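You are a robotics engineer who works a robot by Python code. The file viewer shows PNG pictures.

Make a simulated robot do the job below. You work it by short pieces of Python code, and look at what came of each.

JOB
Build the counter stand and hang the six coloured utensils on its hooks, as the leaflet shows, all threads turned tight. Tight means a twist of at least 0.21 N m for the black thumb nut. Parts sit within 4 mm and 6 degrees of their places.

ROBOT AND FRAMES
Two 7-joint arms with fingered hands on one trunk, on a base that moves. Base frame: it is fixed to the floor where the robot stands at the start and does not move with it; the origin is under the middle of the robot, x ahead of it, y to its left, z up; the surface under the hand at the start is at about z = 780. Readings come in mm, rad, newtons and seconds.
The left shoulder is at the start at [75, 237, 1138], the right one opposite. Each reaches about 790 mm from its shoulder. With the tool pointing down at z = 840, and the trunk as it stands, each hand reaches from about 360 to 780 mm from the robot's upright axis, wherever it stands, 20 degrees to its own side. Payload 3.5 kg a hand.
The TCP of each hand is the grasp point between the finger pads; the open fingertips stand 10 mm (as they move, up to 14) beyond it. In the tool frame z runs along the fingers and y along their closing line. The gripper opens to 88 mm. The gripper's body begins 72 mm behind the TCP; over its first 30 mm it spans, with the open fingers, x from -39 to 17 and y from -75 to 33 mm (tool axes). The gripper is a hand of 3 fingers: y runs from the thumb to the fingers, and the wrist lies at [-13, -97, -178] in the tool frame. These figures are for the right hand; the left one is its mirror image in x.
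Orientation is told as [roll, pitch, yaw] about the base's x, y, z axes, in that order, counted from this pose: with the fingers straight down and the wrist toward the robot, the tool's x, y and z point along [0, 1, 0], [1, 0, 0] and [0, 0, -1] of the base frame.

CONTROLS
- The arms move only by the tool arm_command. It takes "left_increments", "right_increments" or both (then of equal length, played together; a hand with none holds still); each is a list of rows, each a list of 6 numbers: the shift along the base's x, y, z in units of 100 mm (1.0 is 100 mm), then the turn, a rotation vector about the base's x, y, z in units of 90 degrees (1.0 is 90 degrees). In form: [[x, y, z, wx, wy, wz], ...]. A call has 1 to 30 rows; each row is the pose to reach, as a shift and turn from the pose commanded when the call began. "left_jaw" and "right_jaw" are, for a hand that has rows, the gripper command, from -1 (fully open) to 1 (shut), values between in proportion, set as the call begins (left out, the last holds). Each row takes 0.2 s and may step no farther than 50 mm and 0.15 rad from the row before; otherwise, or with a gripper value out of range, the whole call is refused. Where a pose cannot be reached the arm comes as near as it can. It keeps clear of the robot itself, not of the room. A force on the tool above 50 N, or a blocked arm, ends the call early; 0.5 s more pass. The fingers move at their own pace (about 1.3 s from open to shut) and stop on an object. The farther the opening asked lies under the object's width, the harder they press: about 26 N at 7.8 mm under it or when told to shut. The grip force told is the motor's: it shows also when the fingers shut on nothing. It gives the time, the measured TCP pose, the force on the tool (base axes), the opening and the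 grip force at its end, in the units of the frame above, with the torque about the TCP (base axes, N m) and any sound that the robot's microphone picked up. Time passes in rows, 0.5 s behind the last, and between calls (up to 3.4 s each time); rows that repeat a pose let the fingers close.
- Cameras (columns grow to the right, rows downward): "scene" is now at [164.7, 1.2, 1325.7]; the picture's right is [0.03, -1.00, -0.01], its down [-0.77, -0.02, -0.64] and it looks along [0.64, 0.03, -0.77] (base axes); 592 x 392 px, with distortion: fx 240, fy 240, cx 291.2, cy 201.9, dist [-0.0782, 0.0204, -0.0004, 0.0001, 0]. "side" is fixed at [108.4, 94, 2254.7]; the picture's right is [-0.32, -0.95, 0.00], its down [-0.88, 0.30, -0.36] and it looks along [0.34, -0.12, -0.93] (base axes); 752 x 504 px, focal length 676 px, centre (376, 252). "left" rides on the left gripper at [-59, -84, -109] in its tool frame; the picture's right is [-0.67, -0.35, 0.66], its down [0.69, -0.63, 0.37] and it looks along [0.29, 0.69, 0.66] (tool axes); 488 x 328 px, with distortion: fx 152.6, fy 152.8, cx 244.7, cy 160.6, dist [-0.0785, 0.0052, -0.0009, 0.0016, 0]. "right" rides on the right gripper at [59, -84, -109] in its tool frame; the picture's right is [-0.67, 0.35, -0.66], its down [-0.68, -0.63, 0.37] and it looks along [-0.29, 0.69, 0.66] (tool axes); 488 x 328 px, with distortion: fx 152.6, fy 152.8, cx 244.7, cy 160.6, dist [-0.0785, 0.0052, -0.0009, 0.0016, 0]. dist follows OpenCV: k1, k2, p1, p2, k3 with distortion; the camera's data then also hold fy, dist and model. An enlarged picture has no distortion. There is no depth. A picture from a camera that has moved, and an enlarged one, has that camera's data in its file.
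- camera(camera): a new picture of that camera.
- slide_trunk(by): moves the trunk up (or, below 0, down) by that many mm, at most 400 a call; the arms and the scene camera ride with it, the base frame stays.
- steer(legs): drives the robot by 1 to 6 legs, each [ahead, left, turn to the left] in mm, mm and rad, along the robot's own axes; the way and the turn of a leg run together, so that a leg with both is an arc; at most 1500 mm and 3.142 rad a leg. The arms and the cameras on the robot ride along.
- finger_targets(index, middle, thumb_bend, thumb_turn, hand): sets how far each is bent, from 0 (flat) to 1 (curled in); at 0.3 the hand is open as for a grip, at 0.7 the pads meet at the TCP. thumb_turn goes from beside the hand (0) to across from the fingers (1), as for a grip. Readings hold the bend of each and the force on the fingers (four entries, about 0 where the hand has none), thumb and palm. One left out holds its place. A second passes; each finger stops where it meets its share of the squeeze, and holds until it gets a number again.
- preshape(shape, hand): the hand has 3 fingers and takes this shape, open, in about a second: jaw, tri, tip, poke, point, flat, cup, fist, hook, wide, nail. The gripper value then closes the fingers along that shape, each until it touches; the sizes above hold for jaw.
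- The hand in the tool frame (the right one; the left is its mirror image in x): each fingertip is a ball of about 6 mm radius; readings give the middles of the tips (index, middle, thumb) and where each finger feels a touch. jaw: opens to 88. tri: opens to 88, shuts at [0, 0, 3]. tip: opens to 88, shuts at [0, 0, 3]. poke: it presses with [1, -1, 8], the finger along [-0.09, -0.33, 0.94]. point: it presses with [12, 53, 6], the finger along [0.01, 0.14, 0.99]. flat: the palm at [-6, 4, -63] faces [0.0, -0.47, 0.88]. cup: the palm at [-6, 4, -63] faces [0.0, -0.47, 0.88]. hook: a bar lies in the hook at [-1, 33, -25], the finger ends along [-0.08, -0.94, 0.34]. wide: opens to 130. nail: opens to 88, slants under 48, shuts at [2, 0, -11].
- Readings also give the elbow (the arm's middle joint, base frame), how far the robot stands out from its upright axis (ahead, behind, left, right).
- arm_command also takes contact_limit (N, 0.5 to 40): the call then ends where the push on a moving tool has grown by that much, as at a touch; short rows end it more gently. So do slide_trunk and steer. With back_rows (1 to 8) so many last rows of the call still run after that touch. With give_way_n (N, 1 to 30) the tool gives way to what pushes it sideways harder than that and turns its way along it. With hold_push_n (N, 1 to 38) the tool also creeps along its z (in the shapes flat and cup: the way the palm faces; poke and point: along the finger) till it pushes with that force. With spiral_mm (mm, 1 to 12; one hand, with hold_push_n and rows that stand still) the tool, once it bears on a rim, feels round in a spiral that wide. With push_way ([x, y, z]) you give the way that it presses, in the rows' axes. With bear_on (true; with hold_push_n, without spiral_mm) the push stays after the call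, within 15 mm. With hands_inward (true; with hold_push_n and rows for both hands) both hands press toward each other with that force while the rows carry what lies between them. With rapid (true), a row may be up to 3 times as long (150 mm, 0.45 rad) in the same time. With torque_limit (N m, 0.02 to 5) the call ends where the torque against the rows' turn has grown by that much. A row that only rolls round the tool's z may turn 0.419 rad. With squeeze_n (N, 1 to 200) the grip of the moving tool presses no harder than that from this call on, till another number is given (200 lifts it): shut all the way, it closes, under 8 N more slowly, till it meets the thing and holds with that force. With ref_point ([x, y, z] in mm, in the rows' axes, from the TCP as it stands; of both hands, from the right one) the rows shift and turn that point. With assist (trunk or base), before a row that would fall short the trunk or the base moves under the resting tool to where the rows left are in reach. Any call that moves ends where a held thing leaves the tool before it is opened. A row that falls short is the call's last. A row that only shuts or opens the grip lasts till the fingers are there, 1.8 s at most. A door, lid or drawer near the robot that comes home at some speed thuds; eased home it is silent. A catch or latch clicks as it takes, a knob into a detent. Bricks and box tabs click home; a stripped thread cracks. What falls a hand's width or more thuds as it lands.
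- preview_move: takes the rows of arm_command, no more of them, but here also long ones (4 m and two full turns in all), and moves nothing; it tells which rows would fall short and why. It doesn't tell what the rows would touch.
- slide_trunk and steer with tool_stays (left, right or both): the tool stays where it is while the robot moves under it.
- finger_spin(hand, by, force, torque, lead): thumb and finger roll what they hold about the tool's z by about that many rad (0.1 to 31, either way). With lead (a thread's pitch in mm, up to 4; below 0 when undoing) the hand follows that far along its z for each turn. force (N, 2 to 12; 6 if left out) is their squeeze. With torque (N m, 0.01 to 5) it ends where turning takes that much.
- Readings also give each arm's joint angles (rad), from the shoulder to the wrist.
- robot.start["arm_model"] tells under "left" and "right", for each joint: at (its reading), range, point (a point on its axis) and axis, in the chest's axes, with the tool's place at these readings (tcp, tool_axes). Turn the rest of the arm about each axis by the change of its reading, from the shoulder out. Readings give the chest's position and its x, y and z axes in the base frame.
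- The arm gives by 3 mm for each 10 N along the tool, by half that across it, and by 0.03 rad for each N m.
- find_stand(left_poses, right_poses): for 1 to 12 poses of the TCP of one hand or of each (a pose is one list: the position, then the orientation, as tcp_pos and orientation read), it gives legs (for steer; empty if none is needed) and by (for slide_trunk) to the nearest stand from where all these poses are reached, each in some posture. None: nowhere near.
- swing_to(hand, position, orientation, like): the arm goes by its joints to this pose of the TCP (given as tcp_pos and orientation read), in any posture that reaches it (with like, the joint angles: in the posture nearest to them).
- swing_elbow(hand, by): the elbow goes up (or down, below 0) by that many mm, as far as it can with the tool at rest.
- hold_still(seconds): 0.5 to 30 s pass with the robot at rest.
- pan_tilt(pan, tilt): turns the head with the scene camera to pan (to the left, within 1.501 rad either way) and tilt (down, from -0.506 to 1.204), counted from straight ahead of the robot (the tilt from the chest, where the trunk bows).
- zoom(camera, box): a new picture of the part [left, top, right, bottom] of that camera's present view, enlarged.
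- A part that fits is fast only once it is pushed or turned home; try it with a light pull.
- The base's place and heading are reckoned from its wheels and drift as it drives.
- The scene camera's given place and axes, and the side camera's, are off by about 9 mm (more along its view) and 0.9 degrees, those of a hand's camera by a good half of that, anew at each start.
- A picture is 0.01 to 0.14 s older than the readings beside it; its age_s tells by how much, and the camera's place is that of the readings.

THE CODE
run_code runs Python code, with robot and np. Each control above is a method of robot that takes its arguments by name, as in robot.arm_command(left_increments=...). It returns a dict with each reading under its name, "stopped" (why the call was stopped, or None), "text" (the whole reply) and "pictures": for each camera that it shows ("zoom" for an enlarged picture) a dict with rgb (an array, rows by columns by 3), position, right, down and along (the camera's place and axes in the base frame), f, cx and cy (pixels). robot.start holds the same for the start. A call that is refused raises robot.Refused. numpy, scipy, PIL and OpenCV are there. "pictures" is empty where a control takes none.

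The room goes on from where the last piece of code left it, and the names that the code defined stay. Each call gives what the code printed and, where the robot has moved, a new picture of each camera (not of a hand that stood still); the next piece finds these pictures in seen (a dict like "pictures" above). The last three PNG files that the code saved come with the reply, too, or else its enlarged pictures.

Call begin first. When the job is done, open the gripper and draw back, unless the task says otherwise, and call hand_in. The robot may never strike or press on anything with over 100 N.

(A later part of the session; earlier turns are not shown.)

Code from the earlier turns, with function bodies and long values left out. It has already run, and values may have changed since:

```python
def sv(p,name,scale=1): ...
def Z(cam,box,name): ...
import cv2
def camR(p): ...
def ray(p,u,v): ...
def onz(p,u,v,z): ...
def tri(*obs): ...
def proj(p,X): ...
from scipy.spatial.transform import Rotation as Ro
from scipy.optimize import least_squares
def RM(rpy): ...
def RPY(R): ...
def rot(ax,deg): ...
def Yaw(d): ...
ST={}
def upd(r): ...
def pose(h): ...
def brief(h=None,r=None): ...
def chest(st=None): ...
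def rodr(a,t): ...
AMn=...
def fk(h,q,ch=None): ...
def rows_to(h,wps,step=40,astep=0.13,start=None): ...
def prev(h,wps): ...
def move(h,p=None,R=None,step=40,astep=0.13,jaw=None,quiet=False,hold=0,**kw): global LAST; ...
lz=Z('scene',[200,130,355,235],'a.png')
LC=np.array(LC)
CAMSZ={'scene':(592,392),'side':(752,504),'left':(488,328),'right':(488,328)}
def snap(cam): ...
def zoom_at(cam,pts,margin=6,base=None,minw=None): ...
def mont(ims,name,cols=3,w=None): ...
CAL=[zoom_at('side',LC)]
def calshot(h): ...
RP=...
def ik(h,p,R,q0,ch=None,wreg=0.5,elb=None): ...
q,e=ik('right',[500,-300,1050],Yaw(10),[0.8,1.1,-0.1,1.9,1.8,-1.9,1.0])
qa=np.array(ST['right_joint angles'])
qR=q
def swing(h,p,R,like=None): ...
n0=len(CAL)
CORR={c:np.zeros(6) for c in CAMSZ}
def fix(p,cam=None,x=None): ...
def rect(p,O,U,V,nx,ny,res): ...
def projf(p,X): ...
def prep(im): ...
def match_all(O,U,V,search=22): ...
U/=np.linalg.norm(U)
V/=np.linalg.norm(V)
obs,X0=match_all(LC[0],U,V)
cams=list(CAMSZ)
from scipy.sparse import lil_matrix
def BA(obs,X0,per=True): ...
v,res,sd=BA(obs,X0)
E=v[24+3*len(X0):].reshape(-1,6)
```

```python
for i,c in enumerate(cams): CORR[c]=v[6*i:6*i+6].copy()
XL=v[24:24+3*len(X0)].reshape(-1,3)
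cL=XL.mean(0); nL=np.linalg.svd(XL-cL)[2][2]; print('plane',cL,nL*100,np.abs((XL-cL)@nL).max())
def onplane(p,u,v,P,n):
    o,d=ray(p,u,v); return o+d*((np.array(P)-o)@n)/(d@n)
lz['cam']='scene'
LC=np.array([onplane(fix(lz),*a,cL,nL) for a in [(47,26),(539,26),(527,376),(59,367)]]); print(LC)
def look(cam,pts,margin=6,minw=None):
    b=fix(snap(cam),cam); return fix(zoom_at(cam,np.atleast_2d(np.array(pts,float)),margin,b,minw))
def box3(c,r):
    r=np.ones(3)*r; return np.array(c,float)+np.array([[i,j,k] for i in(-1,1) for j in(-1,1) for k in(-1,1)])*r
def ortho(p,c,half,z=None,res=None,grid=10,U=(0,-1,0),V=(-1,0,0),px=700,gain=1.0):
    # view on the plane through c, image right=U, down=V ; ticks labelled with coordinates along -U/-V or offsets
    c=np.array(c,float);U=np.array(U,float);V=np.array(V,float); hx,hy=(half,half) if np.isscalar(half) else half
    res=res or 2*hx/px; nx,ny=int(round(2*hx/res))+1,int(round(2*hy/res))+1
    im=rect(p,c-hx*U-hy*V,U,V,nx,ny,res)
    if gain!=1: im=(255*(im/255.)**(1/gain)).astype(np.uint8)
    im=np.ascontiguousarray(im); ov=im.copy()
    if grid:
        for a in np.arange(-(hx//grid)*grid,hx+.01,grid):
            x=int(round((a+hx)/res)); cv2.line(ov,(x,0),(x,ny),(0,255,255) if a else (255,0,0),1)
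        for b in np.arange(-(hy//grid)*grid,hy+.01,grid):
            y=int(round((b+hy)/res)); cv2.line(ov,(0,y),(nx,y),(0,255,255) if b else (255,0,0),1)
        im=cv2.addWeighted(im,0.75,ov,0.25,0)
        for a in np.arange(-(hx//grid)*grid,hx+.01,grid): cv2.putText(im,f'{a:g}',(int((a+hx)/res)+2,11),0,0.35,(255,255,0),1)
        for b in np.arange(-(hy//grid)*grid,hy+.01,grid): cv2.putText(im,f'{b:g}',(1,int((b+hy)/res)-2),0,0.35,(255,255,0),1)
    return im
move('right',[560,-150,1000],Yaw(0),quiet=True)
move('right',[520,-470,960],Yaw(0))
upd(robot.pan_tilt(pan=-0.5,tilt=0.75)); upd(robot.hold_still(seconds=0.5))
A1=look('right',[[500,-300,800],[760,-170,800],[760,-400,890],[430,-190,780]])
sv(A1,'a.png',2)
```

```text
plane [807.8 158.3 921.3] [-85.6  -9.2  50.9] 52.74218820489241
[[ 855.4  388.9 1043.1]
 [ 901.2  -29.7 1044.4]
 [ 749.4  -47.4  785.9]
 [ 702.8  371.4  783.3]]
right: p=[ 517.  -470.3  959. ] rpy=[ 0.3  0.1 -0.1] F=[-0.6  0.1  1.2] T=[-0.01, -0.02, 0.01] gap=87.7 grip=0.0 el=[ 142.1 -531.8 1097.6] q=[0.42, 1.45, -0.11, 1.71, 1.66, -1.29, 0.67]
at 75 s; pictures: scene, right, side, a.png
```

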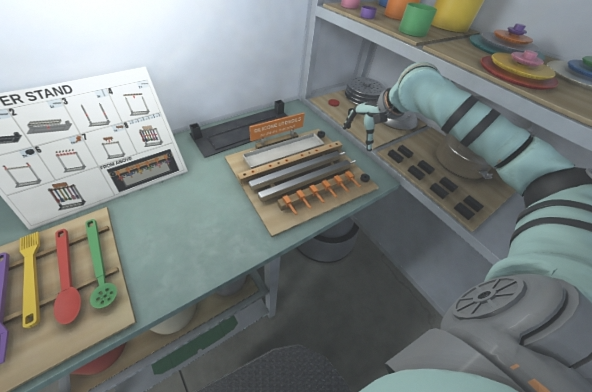

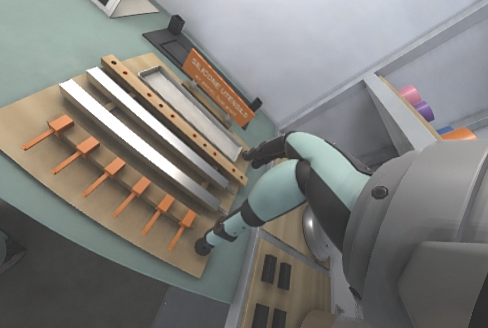

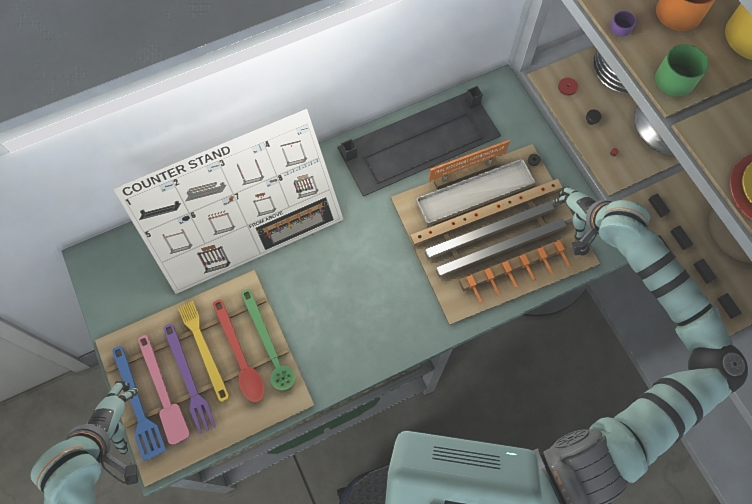

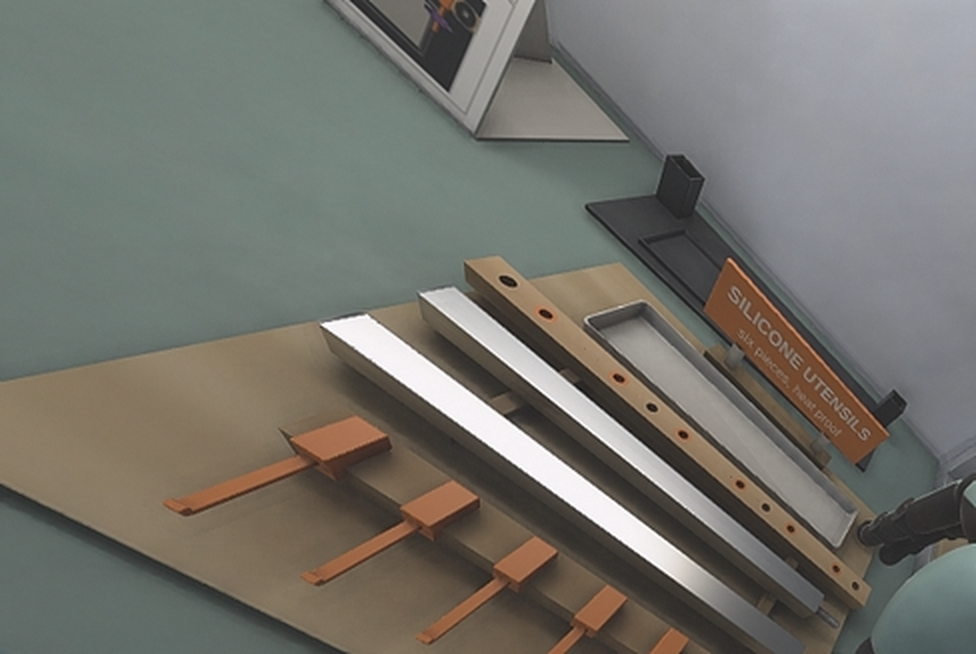

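```python
m=np.ones(len(XL),bool)
for it in range(4):
    cL=XL[m].mean(0); nL=np.linalg.svd(XL[m]-cL)[2][2]; dd=(XL-cL)@nL; m=np.abs(dd)<max(1,3*np.median(np.abs(dd)))
print(cL,nL*100,m.sum(),np.abs(dd[m]).max())
LC=np.array([onplane(fix(lz),*a,cL,nL) for a in [(47,26),(539,26),(527,376),(59,367)]]); print(LC)
barpts=[[635,-170,818],[660,-560,818]]
VB=[look(c,barpts,4) for c in('side','scene','right')]
def blob(p,X,r=7,U=(1,0,0),V=(0,1,0),dark=True,res=0.2):
    U=np.array(U,float);V=np.array(V,float);X=np.array(X,float)
    for it in range(3):
        n=int(2*r/res)+1; im=rect(p,X-r*U-r*V,U,V,n,n,res).astype(float)
        g=cv2.GaussianBlur(im.max(2),(0,0),1.5); g=g if dark else -g
        th=(np.percentile(g,70)+np.percentile(g,2))/2
        mk=(g<th).astype(np.uint8); k,lab,st,ce=cv2.connectedComponentsWithStats(mk)
        j=1+np.argmax(st[1:,4]); X=X+(ce[j][0]*res-r)*U+(ce[j][1]*res-r)*V
    return projf(p,X)[0],X,2*np.sqrt(st[j,4]/np.pi)*res
mont([ortho(p,[650,-365,815],(210,30),px=1400,grid=20) for p in VB],'a.png',1)
```

```text
[807.  153.7 920.6] [-86.  -10.1  50. ] 68 0.3564155777344427
[[ 851.8  386.9 1044.7]
 [ 900.7  -29.6 1044.6]
 [ 751.2  -47.6  784.1]
 [ 702.   370.9  784. ]]
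at 75 s; pictures: a.png
```

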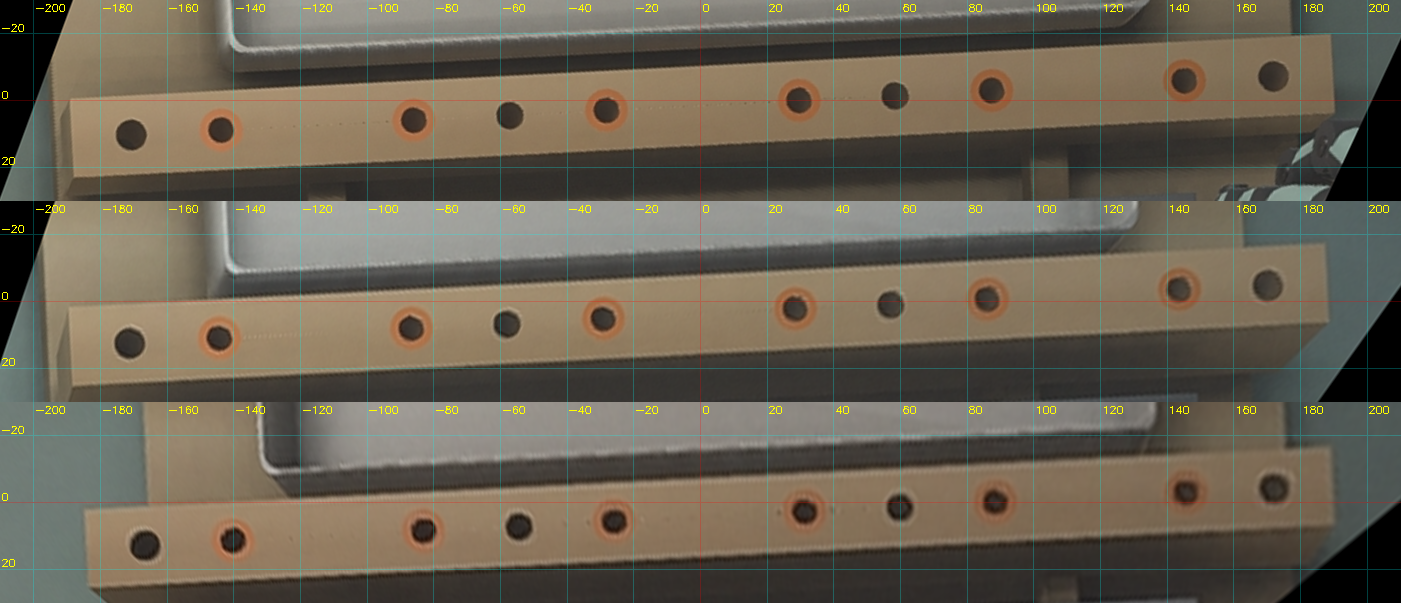

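```python
offs=[(-170,11),(-143,9),(-86,7),(-57,5),(-28,4),(30,1),(58,0),(87,-2),(145,-5),(172,-6)]
HB=[];ob2=[]
K0=len(CAL)
for j,(a,b) in enumerate(offs):
    X=[650-b,-365-a,813]; o=[(p,*blob(p,X,r=8)[0]) for p in VB]
    P,e=tri(*o); HB.append(P); print(P,e,round(blob(VB[0],P,r=7)[2],1))
    for k,(p,u,vv) in enumerate(o): ob2.append((K0+k,len(X0)+j,u,vv))
CAL+=VB
obsA=np.vstack([obs,ob2]); XA=np.vstack([XL,HB])
v,res,sd=BA(obsA,XA)
for i,c in enumerate(cams): print(c,v[6*i:6*i+6],sd[6*i:6*i+6]); CORR[c]=v[6*i:6*i+6].copy()
HB=v[24:24+3*len(XA)].reshape(-1,3)[-10:]; XL=v[24:24+3*len(XA)].reshape(-1,3)[:-10]; print(HB); print(np.abs(res[-30:]).max(), v[24+3*len(XA):].reshape(-1,6)[-3:])
print(np.linalg.norm(HB-HB.mean(0),axis=1), np.degrees(np.arctan2(*(HB[-1]-HB[0])[[0,1]]*[1,-1])))
```

```text
[ 640.8 -194.9  811. ] [0.3, 0.3, 0.5] 9.1
[ 642.3 -221.9  811.1] [0.3, 0.3, 0.5] 7.5
[ 645.3 -279.9  811. ] [0.2, 0.3, 0.5] 7.5
[ 646.7 -308.9  810.8] [0.2, 0.3, 0.5] 8.1
[ 648.3 -337.9  810.8] [0.2, 0.3, 0.5] 7.4
[ 651.4 -396.   810.7] [0.2, 0.4, 0.5] 7.4
[ 652.9 -425.   810.4] [0.2, 0.4, 0.5] 8.0
[ 654.5 -454.1  810.5] [0.2, 0.4, 0.5] 7.5
[ 657.6 -512.3  810.3] [0.3, 0.5, 0.5] 7.4
[ 658.8 -539.2  810.3] [0.4, 0.4, 0.6] 8.9
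scene [  9.6   0.7   1.2  -7.7  -9.6 -12. ] [0.4 0.5 0.6 0.9 0.8 0.9]
side [ 2.2 -4.9  9.6 -1.2  0.2 10.7] [1.9 2.1 1.3 1.7 1.6 1.5]
left [ -1.9   0.6   1.    5.7 -12.6  -2.7] [0.4 0.4 0.4 1.  1.1 1. ]
right [ 4.   0.6 -4.2 -1.4 -0.8  1.9] [0.6 0.5 0.5 1.2 1.3 1. ]
[[ 640.1 -195.1  811.4]
 [ 641.5 -222.1  811.6]
 [ 644.4 -280.   811.6]
 [ 645.7 -309.   811.5]
 [ 647.3 -338.   811.6]
 [ 650.2 -395.8  811.7]
 [ 651.5 -424.8  811.5]
 [ 653.1 -453.8  811.7]
 [ 656.  -511.7  811.7]
 [ 657.2 -538.5  811.6]]
0.07100288172887304 [[-0.   0.  -0.  -0.2  0.1  0.3]
 [ 0.   0.   0.  -0.4  0.6  0. ]
 [-0.  -0.  -0.   0.4 -0.1  0.1]]
[172.  145.   86.9  58.   28.9  29.   58.   87.  145.  171.9] 2.8646968874839103
at 75 s; pictures: none, as the robot has not moved
```

```python
Vs=[look(c,box3([910,-108,810],35),2) for c in('side','scene','right')]
Vr=[look(c,box3([955,-452,810],35),2) for c in('side','scene','right')]
mont([ortho(p,[912,-112,830],50,px=450,gain=1.8) for p in Vs]+[ortho(p,[955,-455,830],50,px=450,gain=1.8) for p in Vr],'a.png',3)
mont(Vs+Vr,'b.png',3,500)
```

```text
at 75 s; pictures: a.png, b.png
```

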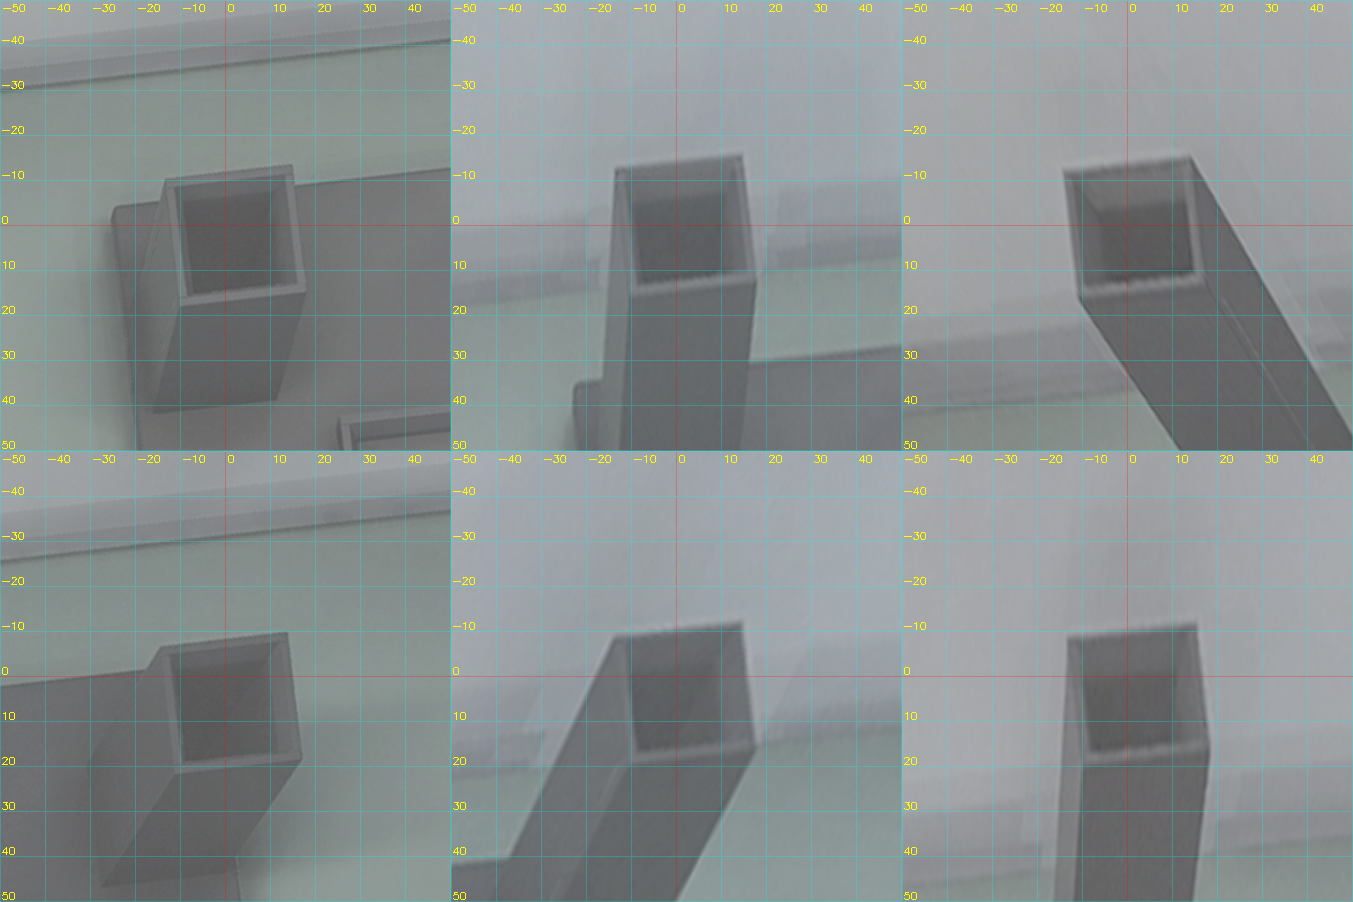

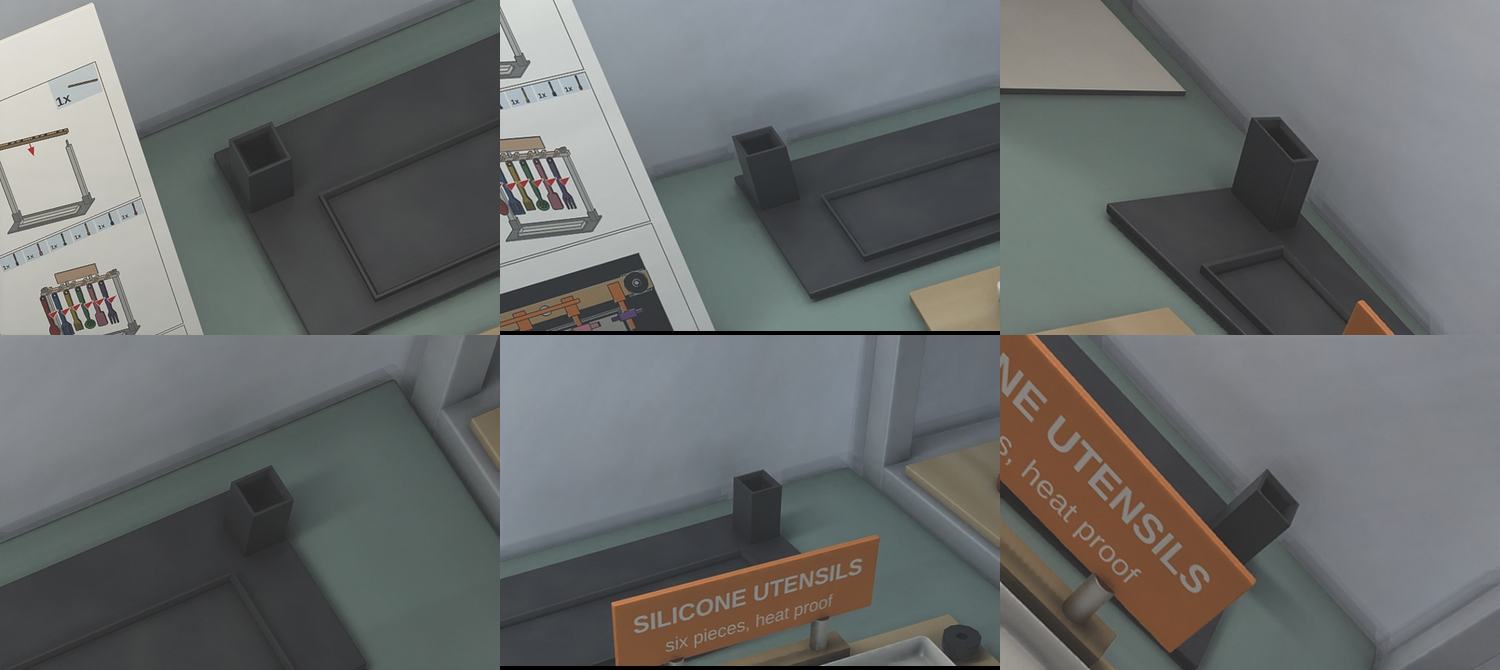

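```python
move('right',[400,-500,980],Yaw(-10))
upd(robot.hold_still(seconds=0.5))
Vt=[look(c,[[690,-220,800],[700,-520,800],[770,-270,895],[780,-470,895]],4) for c in('side','scene','right')]
mont([ortho(p,[720,-370,802],(190,60),px=1400,grid=10) for p in Vt[:2]],'a.png',1)
mont(Vt,'b.png',2,752)
```

```text
right: p=[ 401.7 -500.7  980. ] rpy=[ -0.1   0.3 -10. ] F=[-0.6  0.6  0. ] T=[0.04, 0.0, 0.01] gap=87.7 grip=0.2 el=[  25.2 -542.8 1104.9] q=[-0.37, 1.42, 0.67, 2.02, 1.67, -1.39, 0.86]
at 77 s; pictures: scene, right, side, a.png, b.png
```

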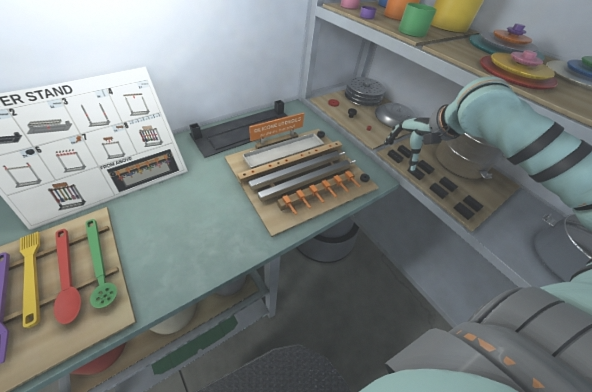

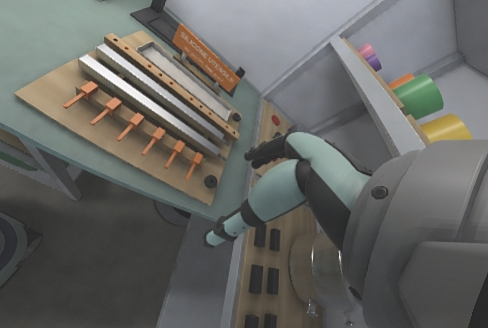

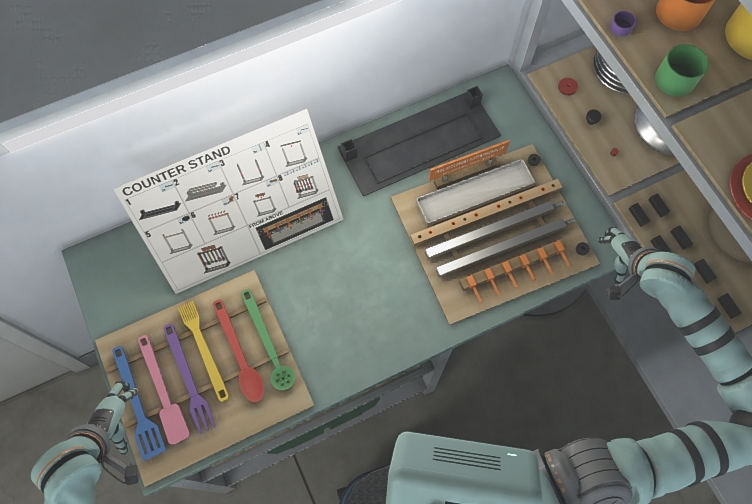

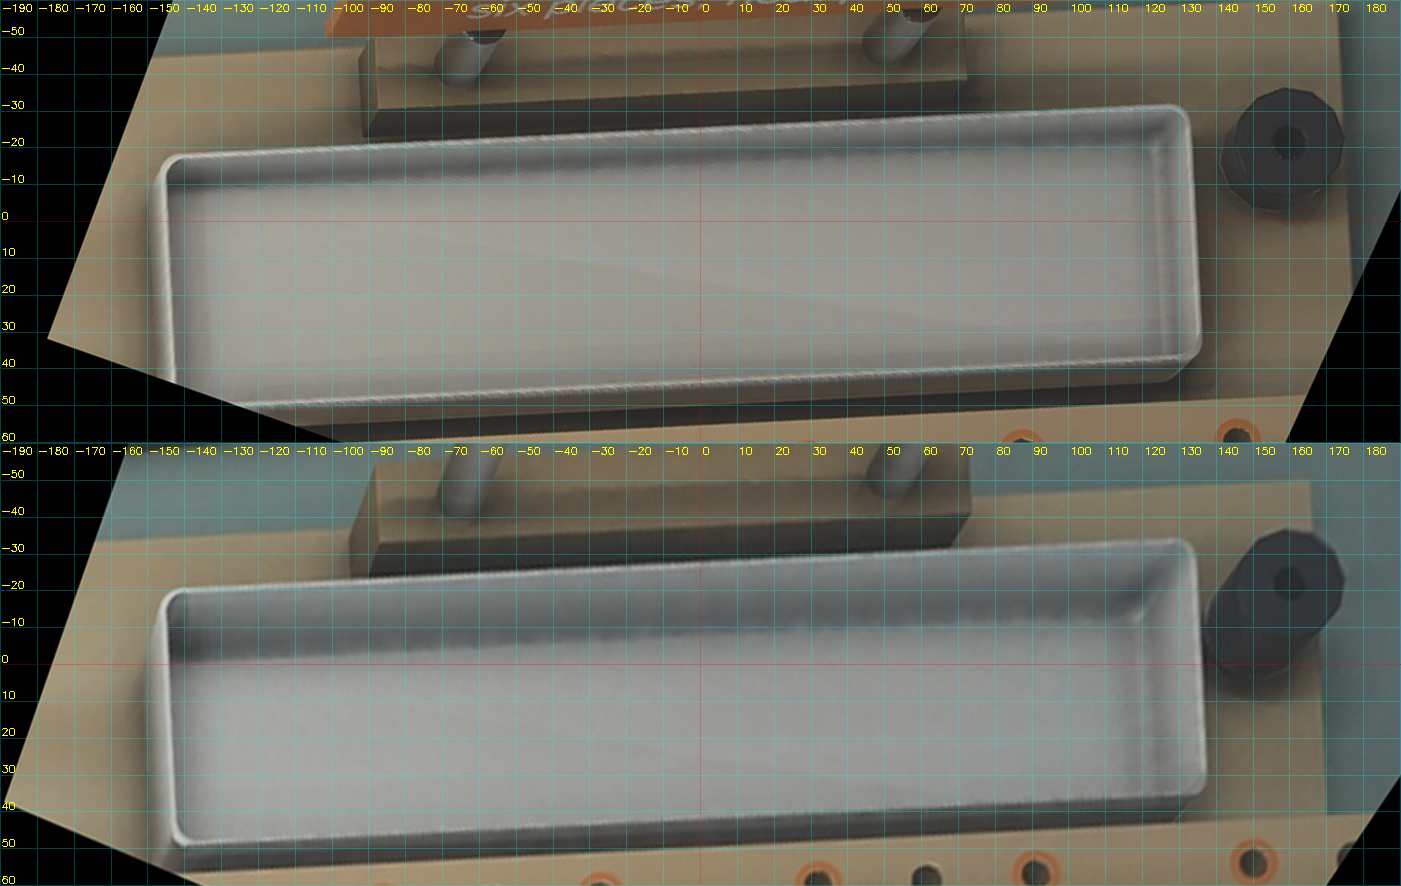

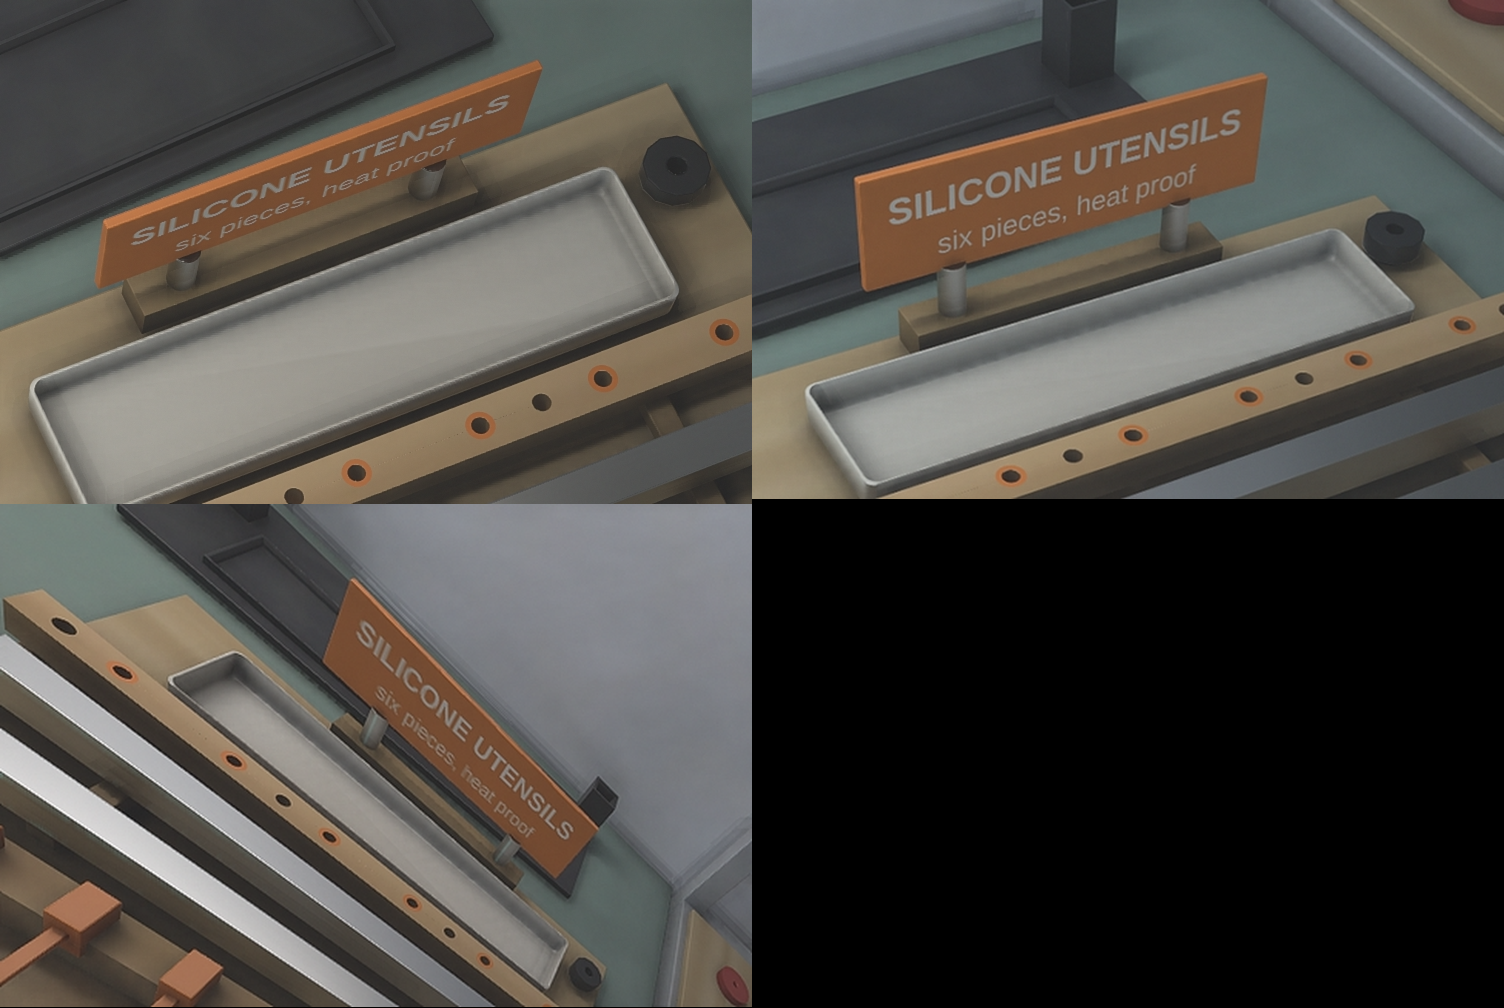

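```python
Vp=[look(c,[[530,-185,810],[590,-185,810],[550,-555,810],[615,-555,810]],4) for c in('side','scene')]
mont([ortho(p,[575,-370,816],(200,55),px=1400,grid=10) for p in Vp],'a.png',1)
Vh=[look(c,[[440,-240,810],[520,-240,810],[460,-560,800],[530,-560,810]],4) for c in('side','scene')]
mont([ortho(p,[485,-400,816],(170,50),px=1400,grid=10) for p in Vh],'b.png',1)
Vh2=[look('right',box3([485,-490,805],38),2),look('right',box3([500,-540,795],20),2),look('right',box3([560,-535,805],30),2),look('right',box3([545,-205,805],30),2)]
mont(Vh2,'c.png',2,700)
```

```text
at 77 s; pictures: a.png, b.png, c.png
```

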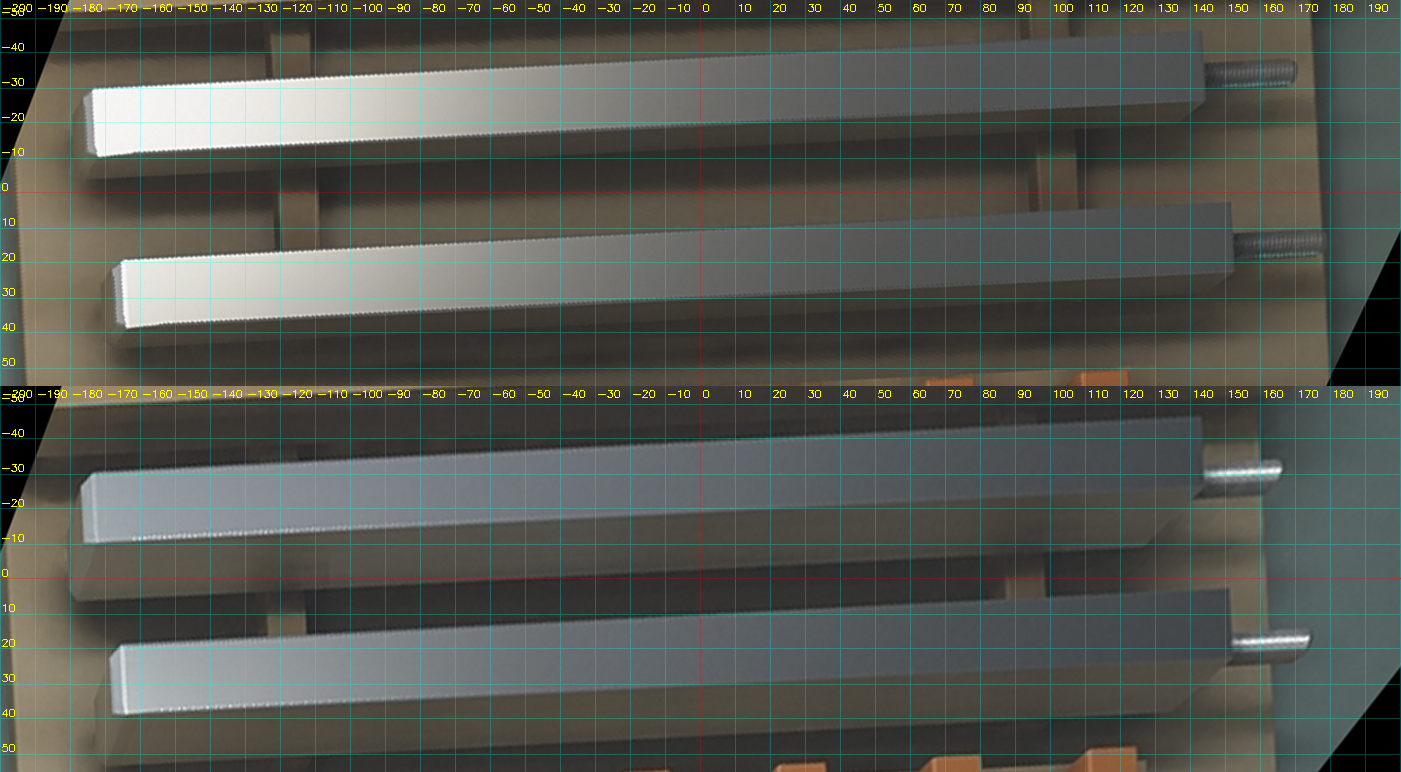

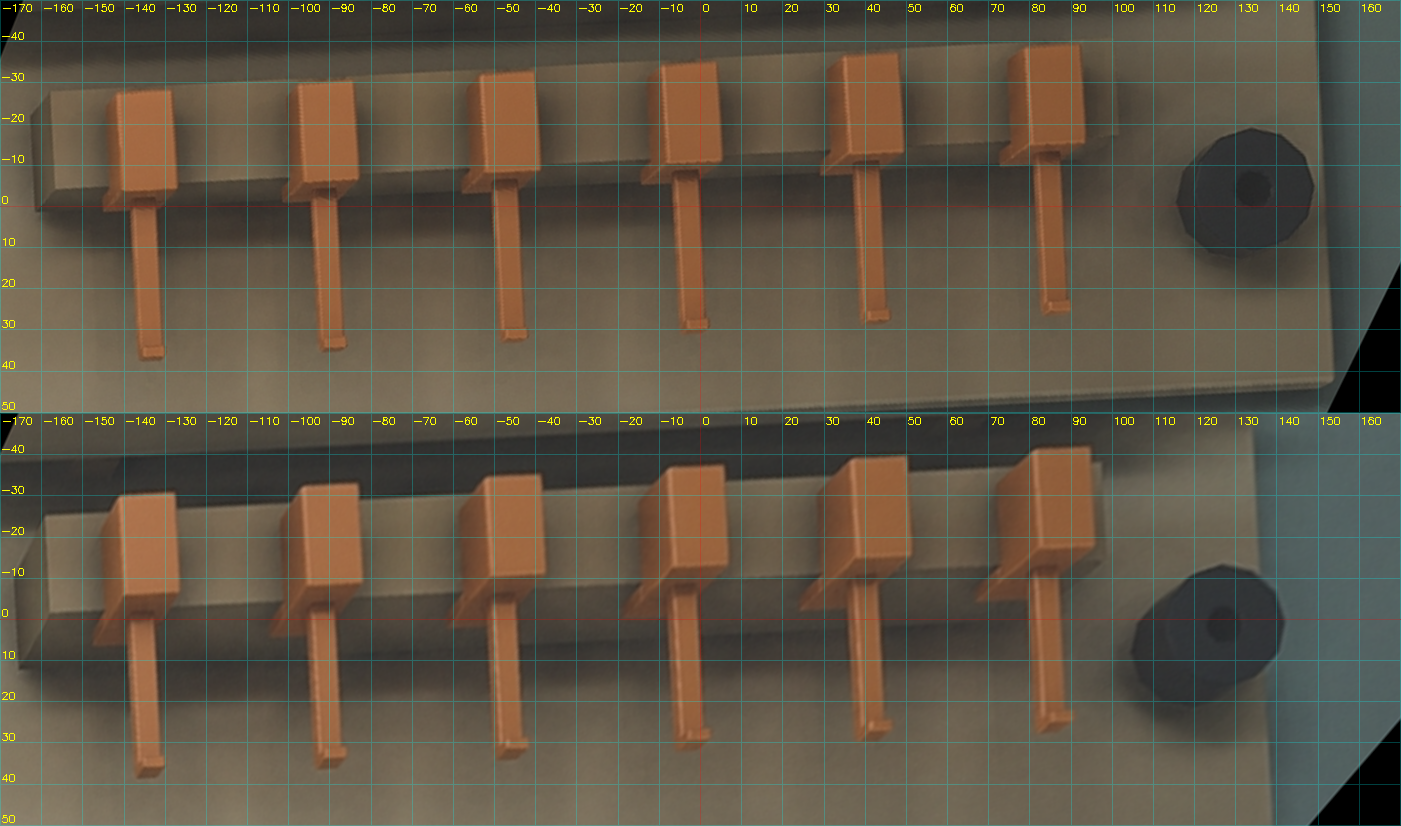

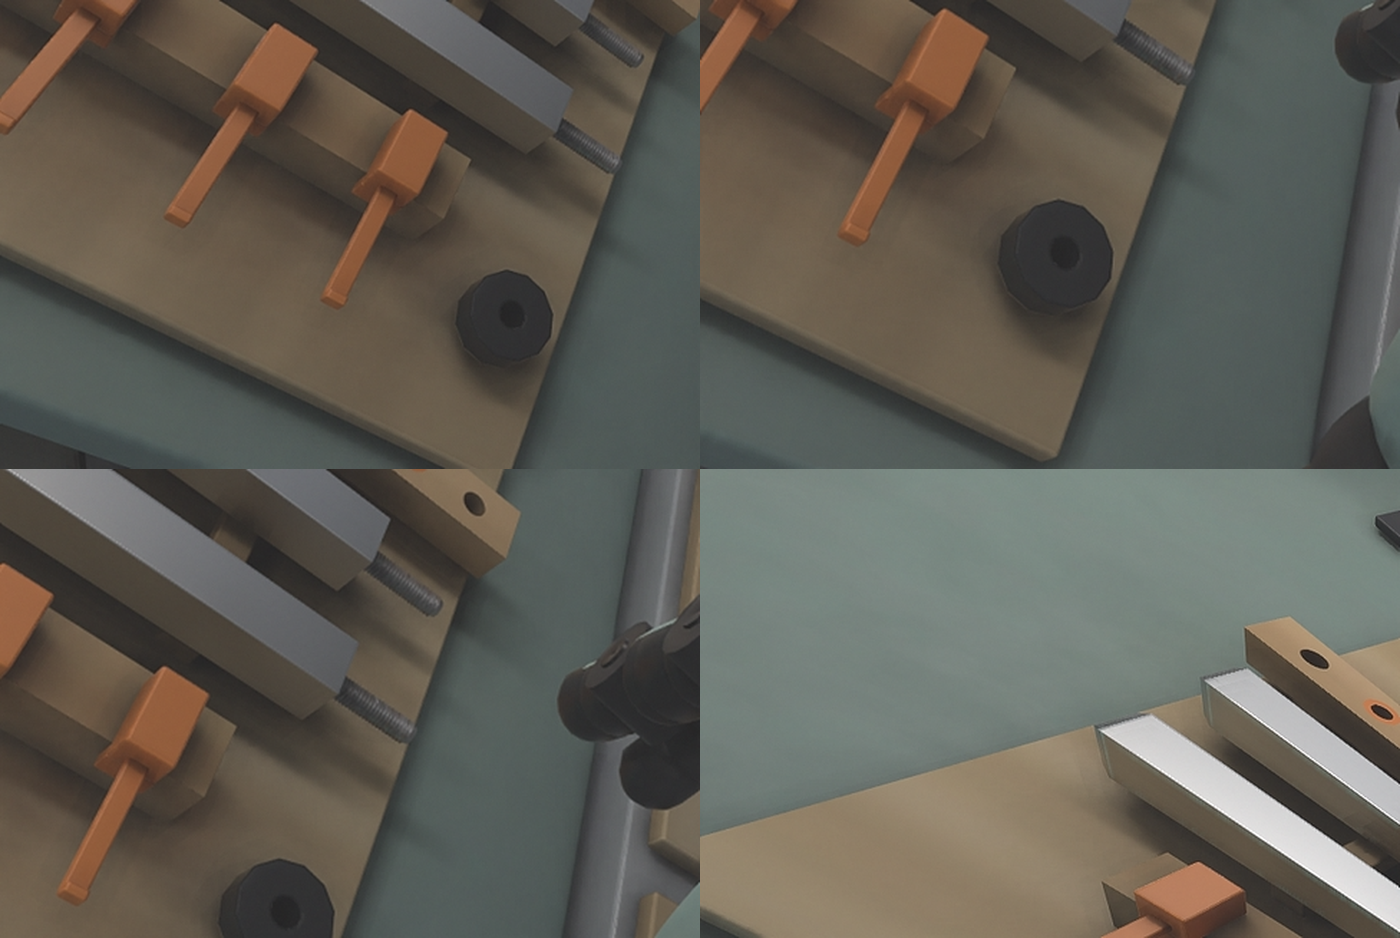

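```python
move('right',[500,-330,1000],Yaw(0),quiet=True)
move('left',[520,330,1000],Yaw(0),quiet=True)
TR={0:chest()}
for by in(-70,-70,-70):
    r=upd(robot.slide_trunk(by=by,tool_stays='both'))
    print(r['stopped'],ST['chest position'],np.array(ST['chest axes'])[0]*100,ST['trunk travel left (down, up)'],ST['stands out'],fk('left',ST['left_joint angles'])[2][1])
    TR[len(TR)]=chest()
brief()
```

```text
None [47.7, -1.4, 1061.4] [ 96.8  -0.  -25.3] [-143.0, 312.0] [585.0, 235.0, 586.0, 565.0] [ 102.2  238.  1056.7]
None [83.8, 0.7, 979.1] [ 92.9   0.  -37. ] [-73.0, 382.0] [585.0, 244.0, 581.0, 584.0] [141.4 238.6 971.6]
None [125.0, 0.7, 889.7] [ 86.3   0.  -50.6] [-3.0, 452.0] [584.0, 251.0, 570.0, 571.0] [186.4 234.9 884.2]
left: p=[ 519.2  329.8 1001.3] rpy=[-0.2 -0.2 -0.3] F=[ 0.2  0.1 -0.4] T=[0.0, 0.0, 0.02] gap=87.6 grip=0.1 el=[291.8 499.4 974.8] q=[1.93, 1.7, -0.41, 1.89, 2.57, -2.4, 1.62]
right: p=[ 498.  -328.7  999.3] rpy=[-0.2 -0.3  0.1] F=[ 0.7 -0.4  0.2] T=[-0.03, -0.01, -0.03] gap=87.7 grip=0.1 el=[ 220.9 -498.2 1017.7] q=[0.68, 2.04, 0.69, 1.86, 2.53, -2.01, 1.35]
at 86 s; pictures: scene, right, left, side
```

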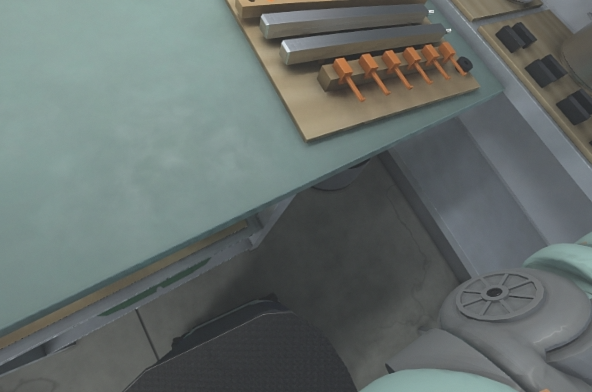

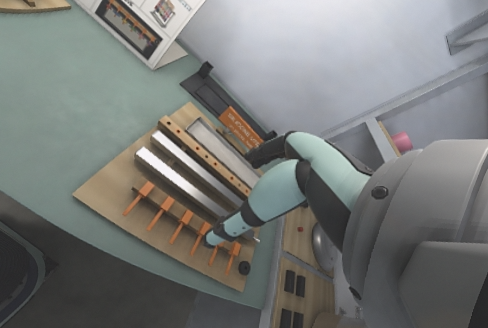

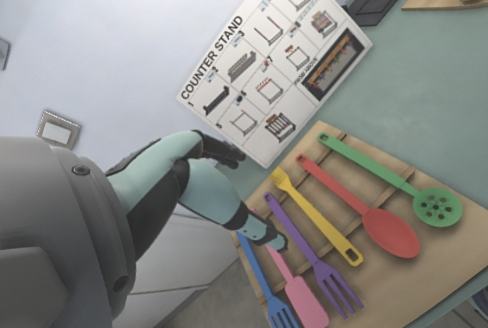

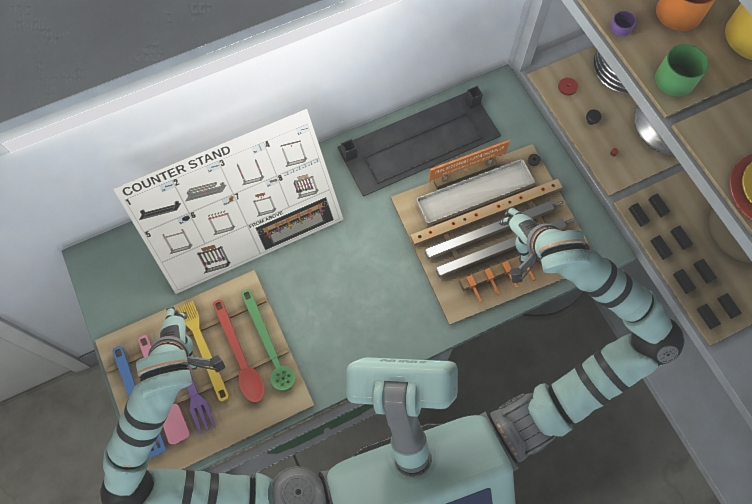

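```python
upd(robot.pan_tilt(pan=0,tilt=0.95)); pd2=fix(snap('scene'),'scene'); sv(pd2,'a.png',2); print(pd2['position'])
upd(robot.pan_tilt(pan=-0.9,tilt=0.8)); pd3=fix(snap('scene'),'scene'); sv(pd3,'b.png',2)
```

```text
[ 308.9   -9.6 1003. ]
at 89 s; pictures: scene, side, a.png, b.png
```

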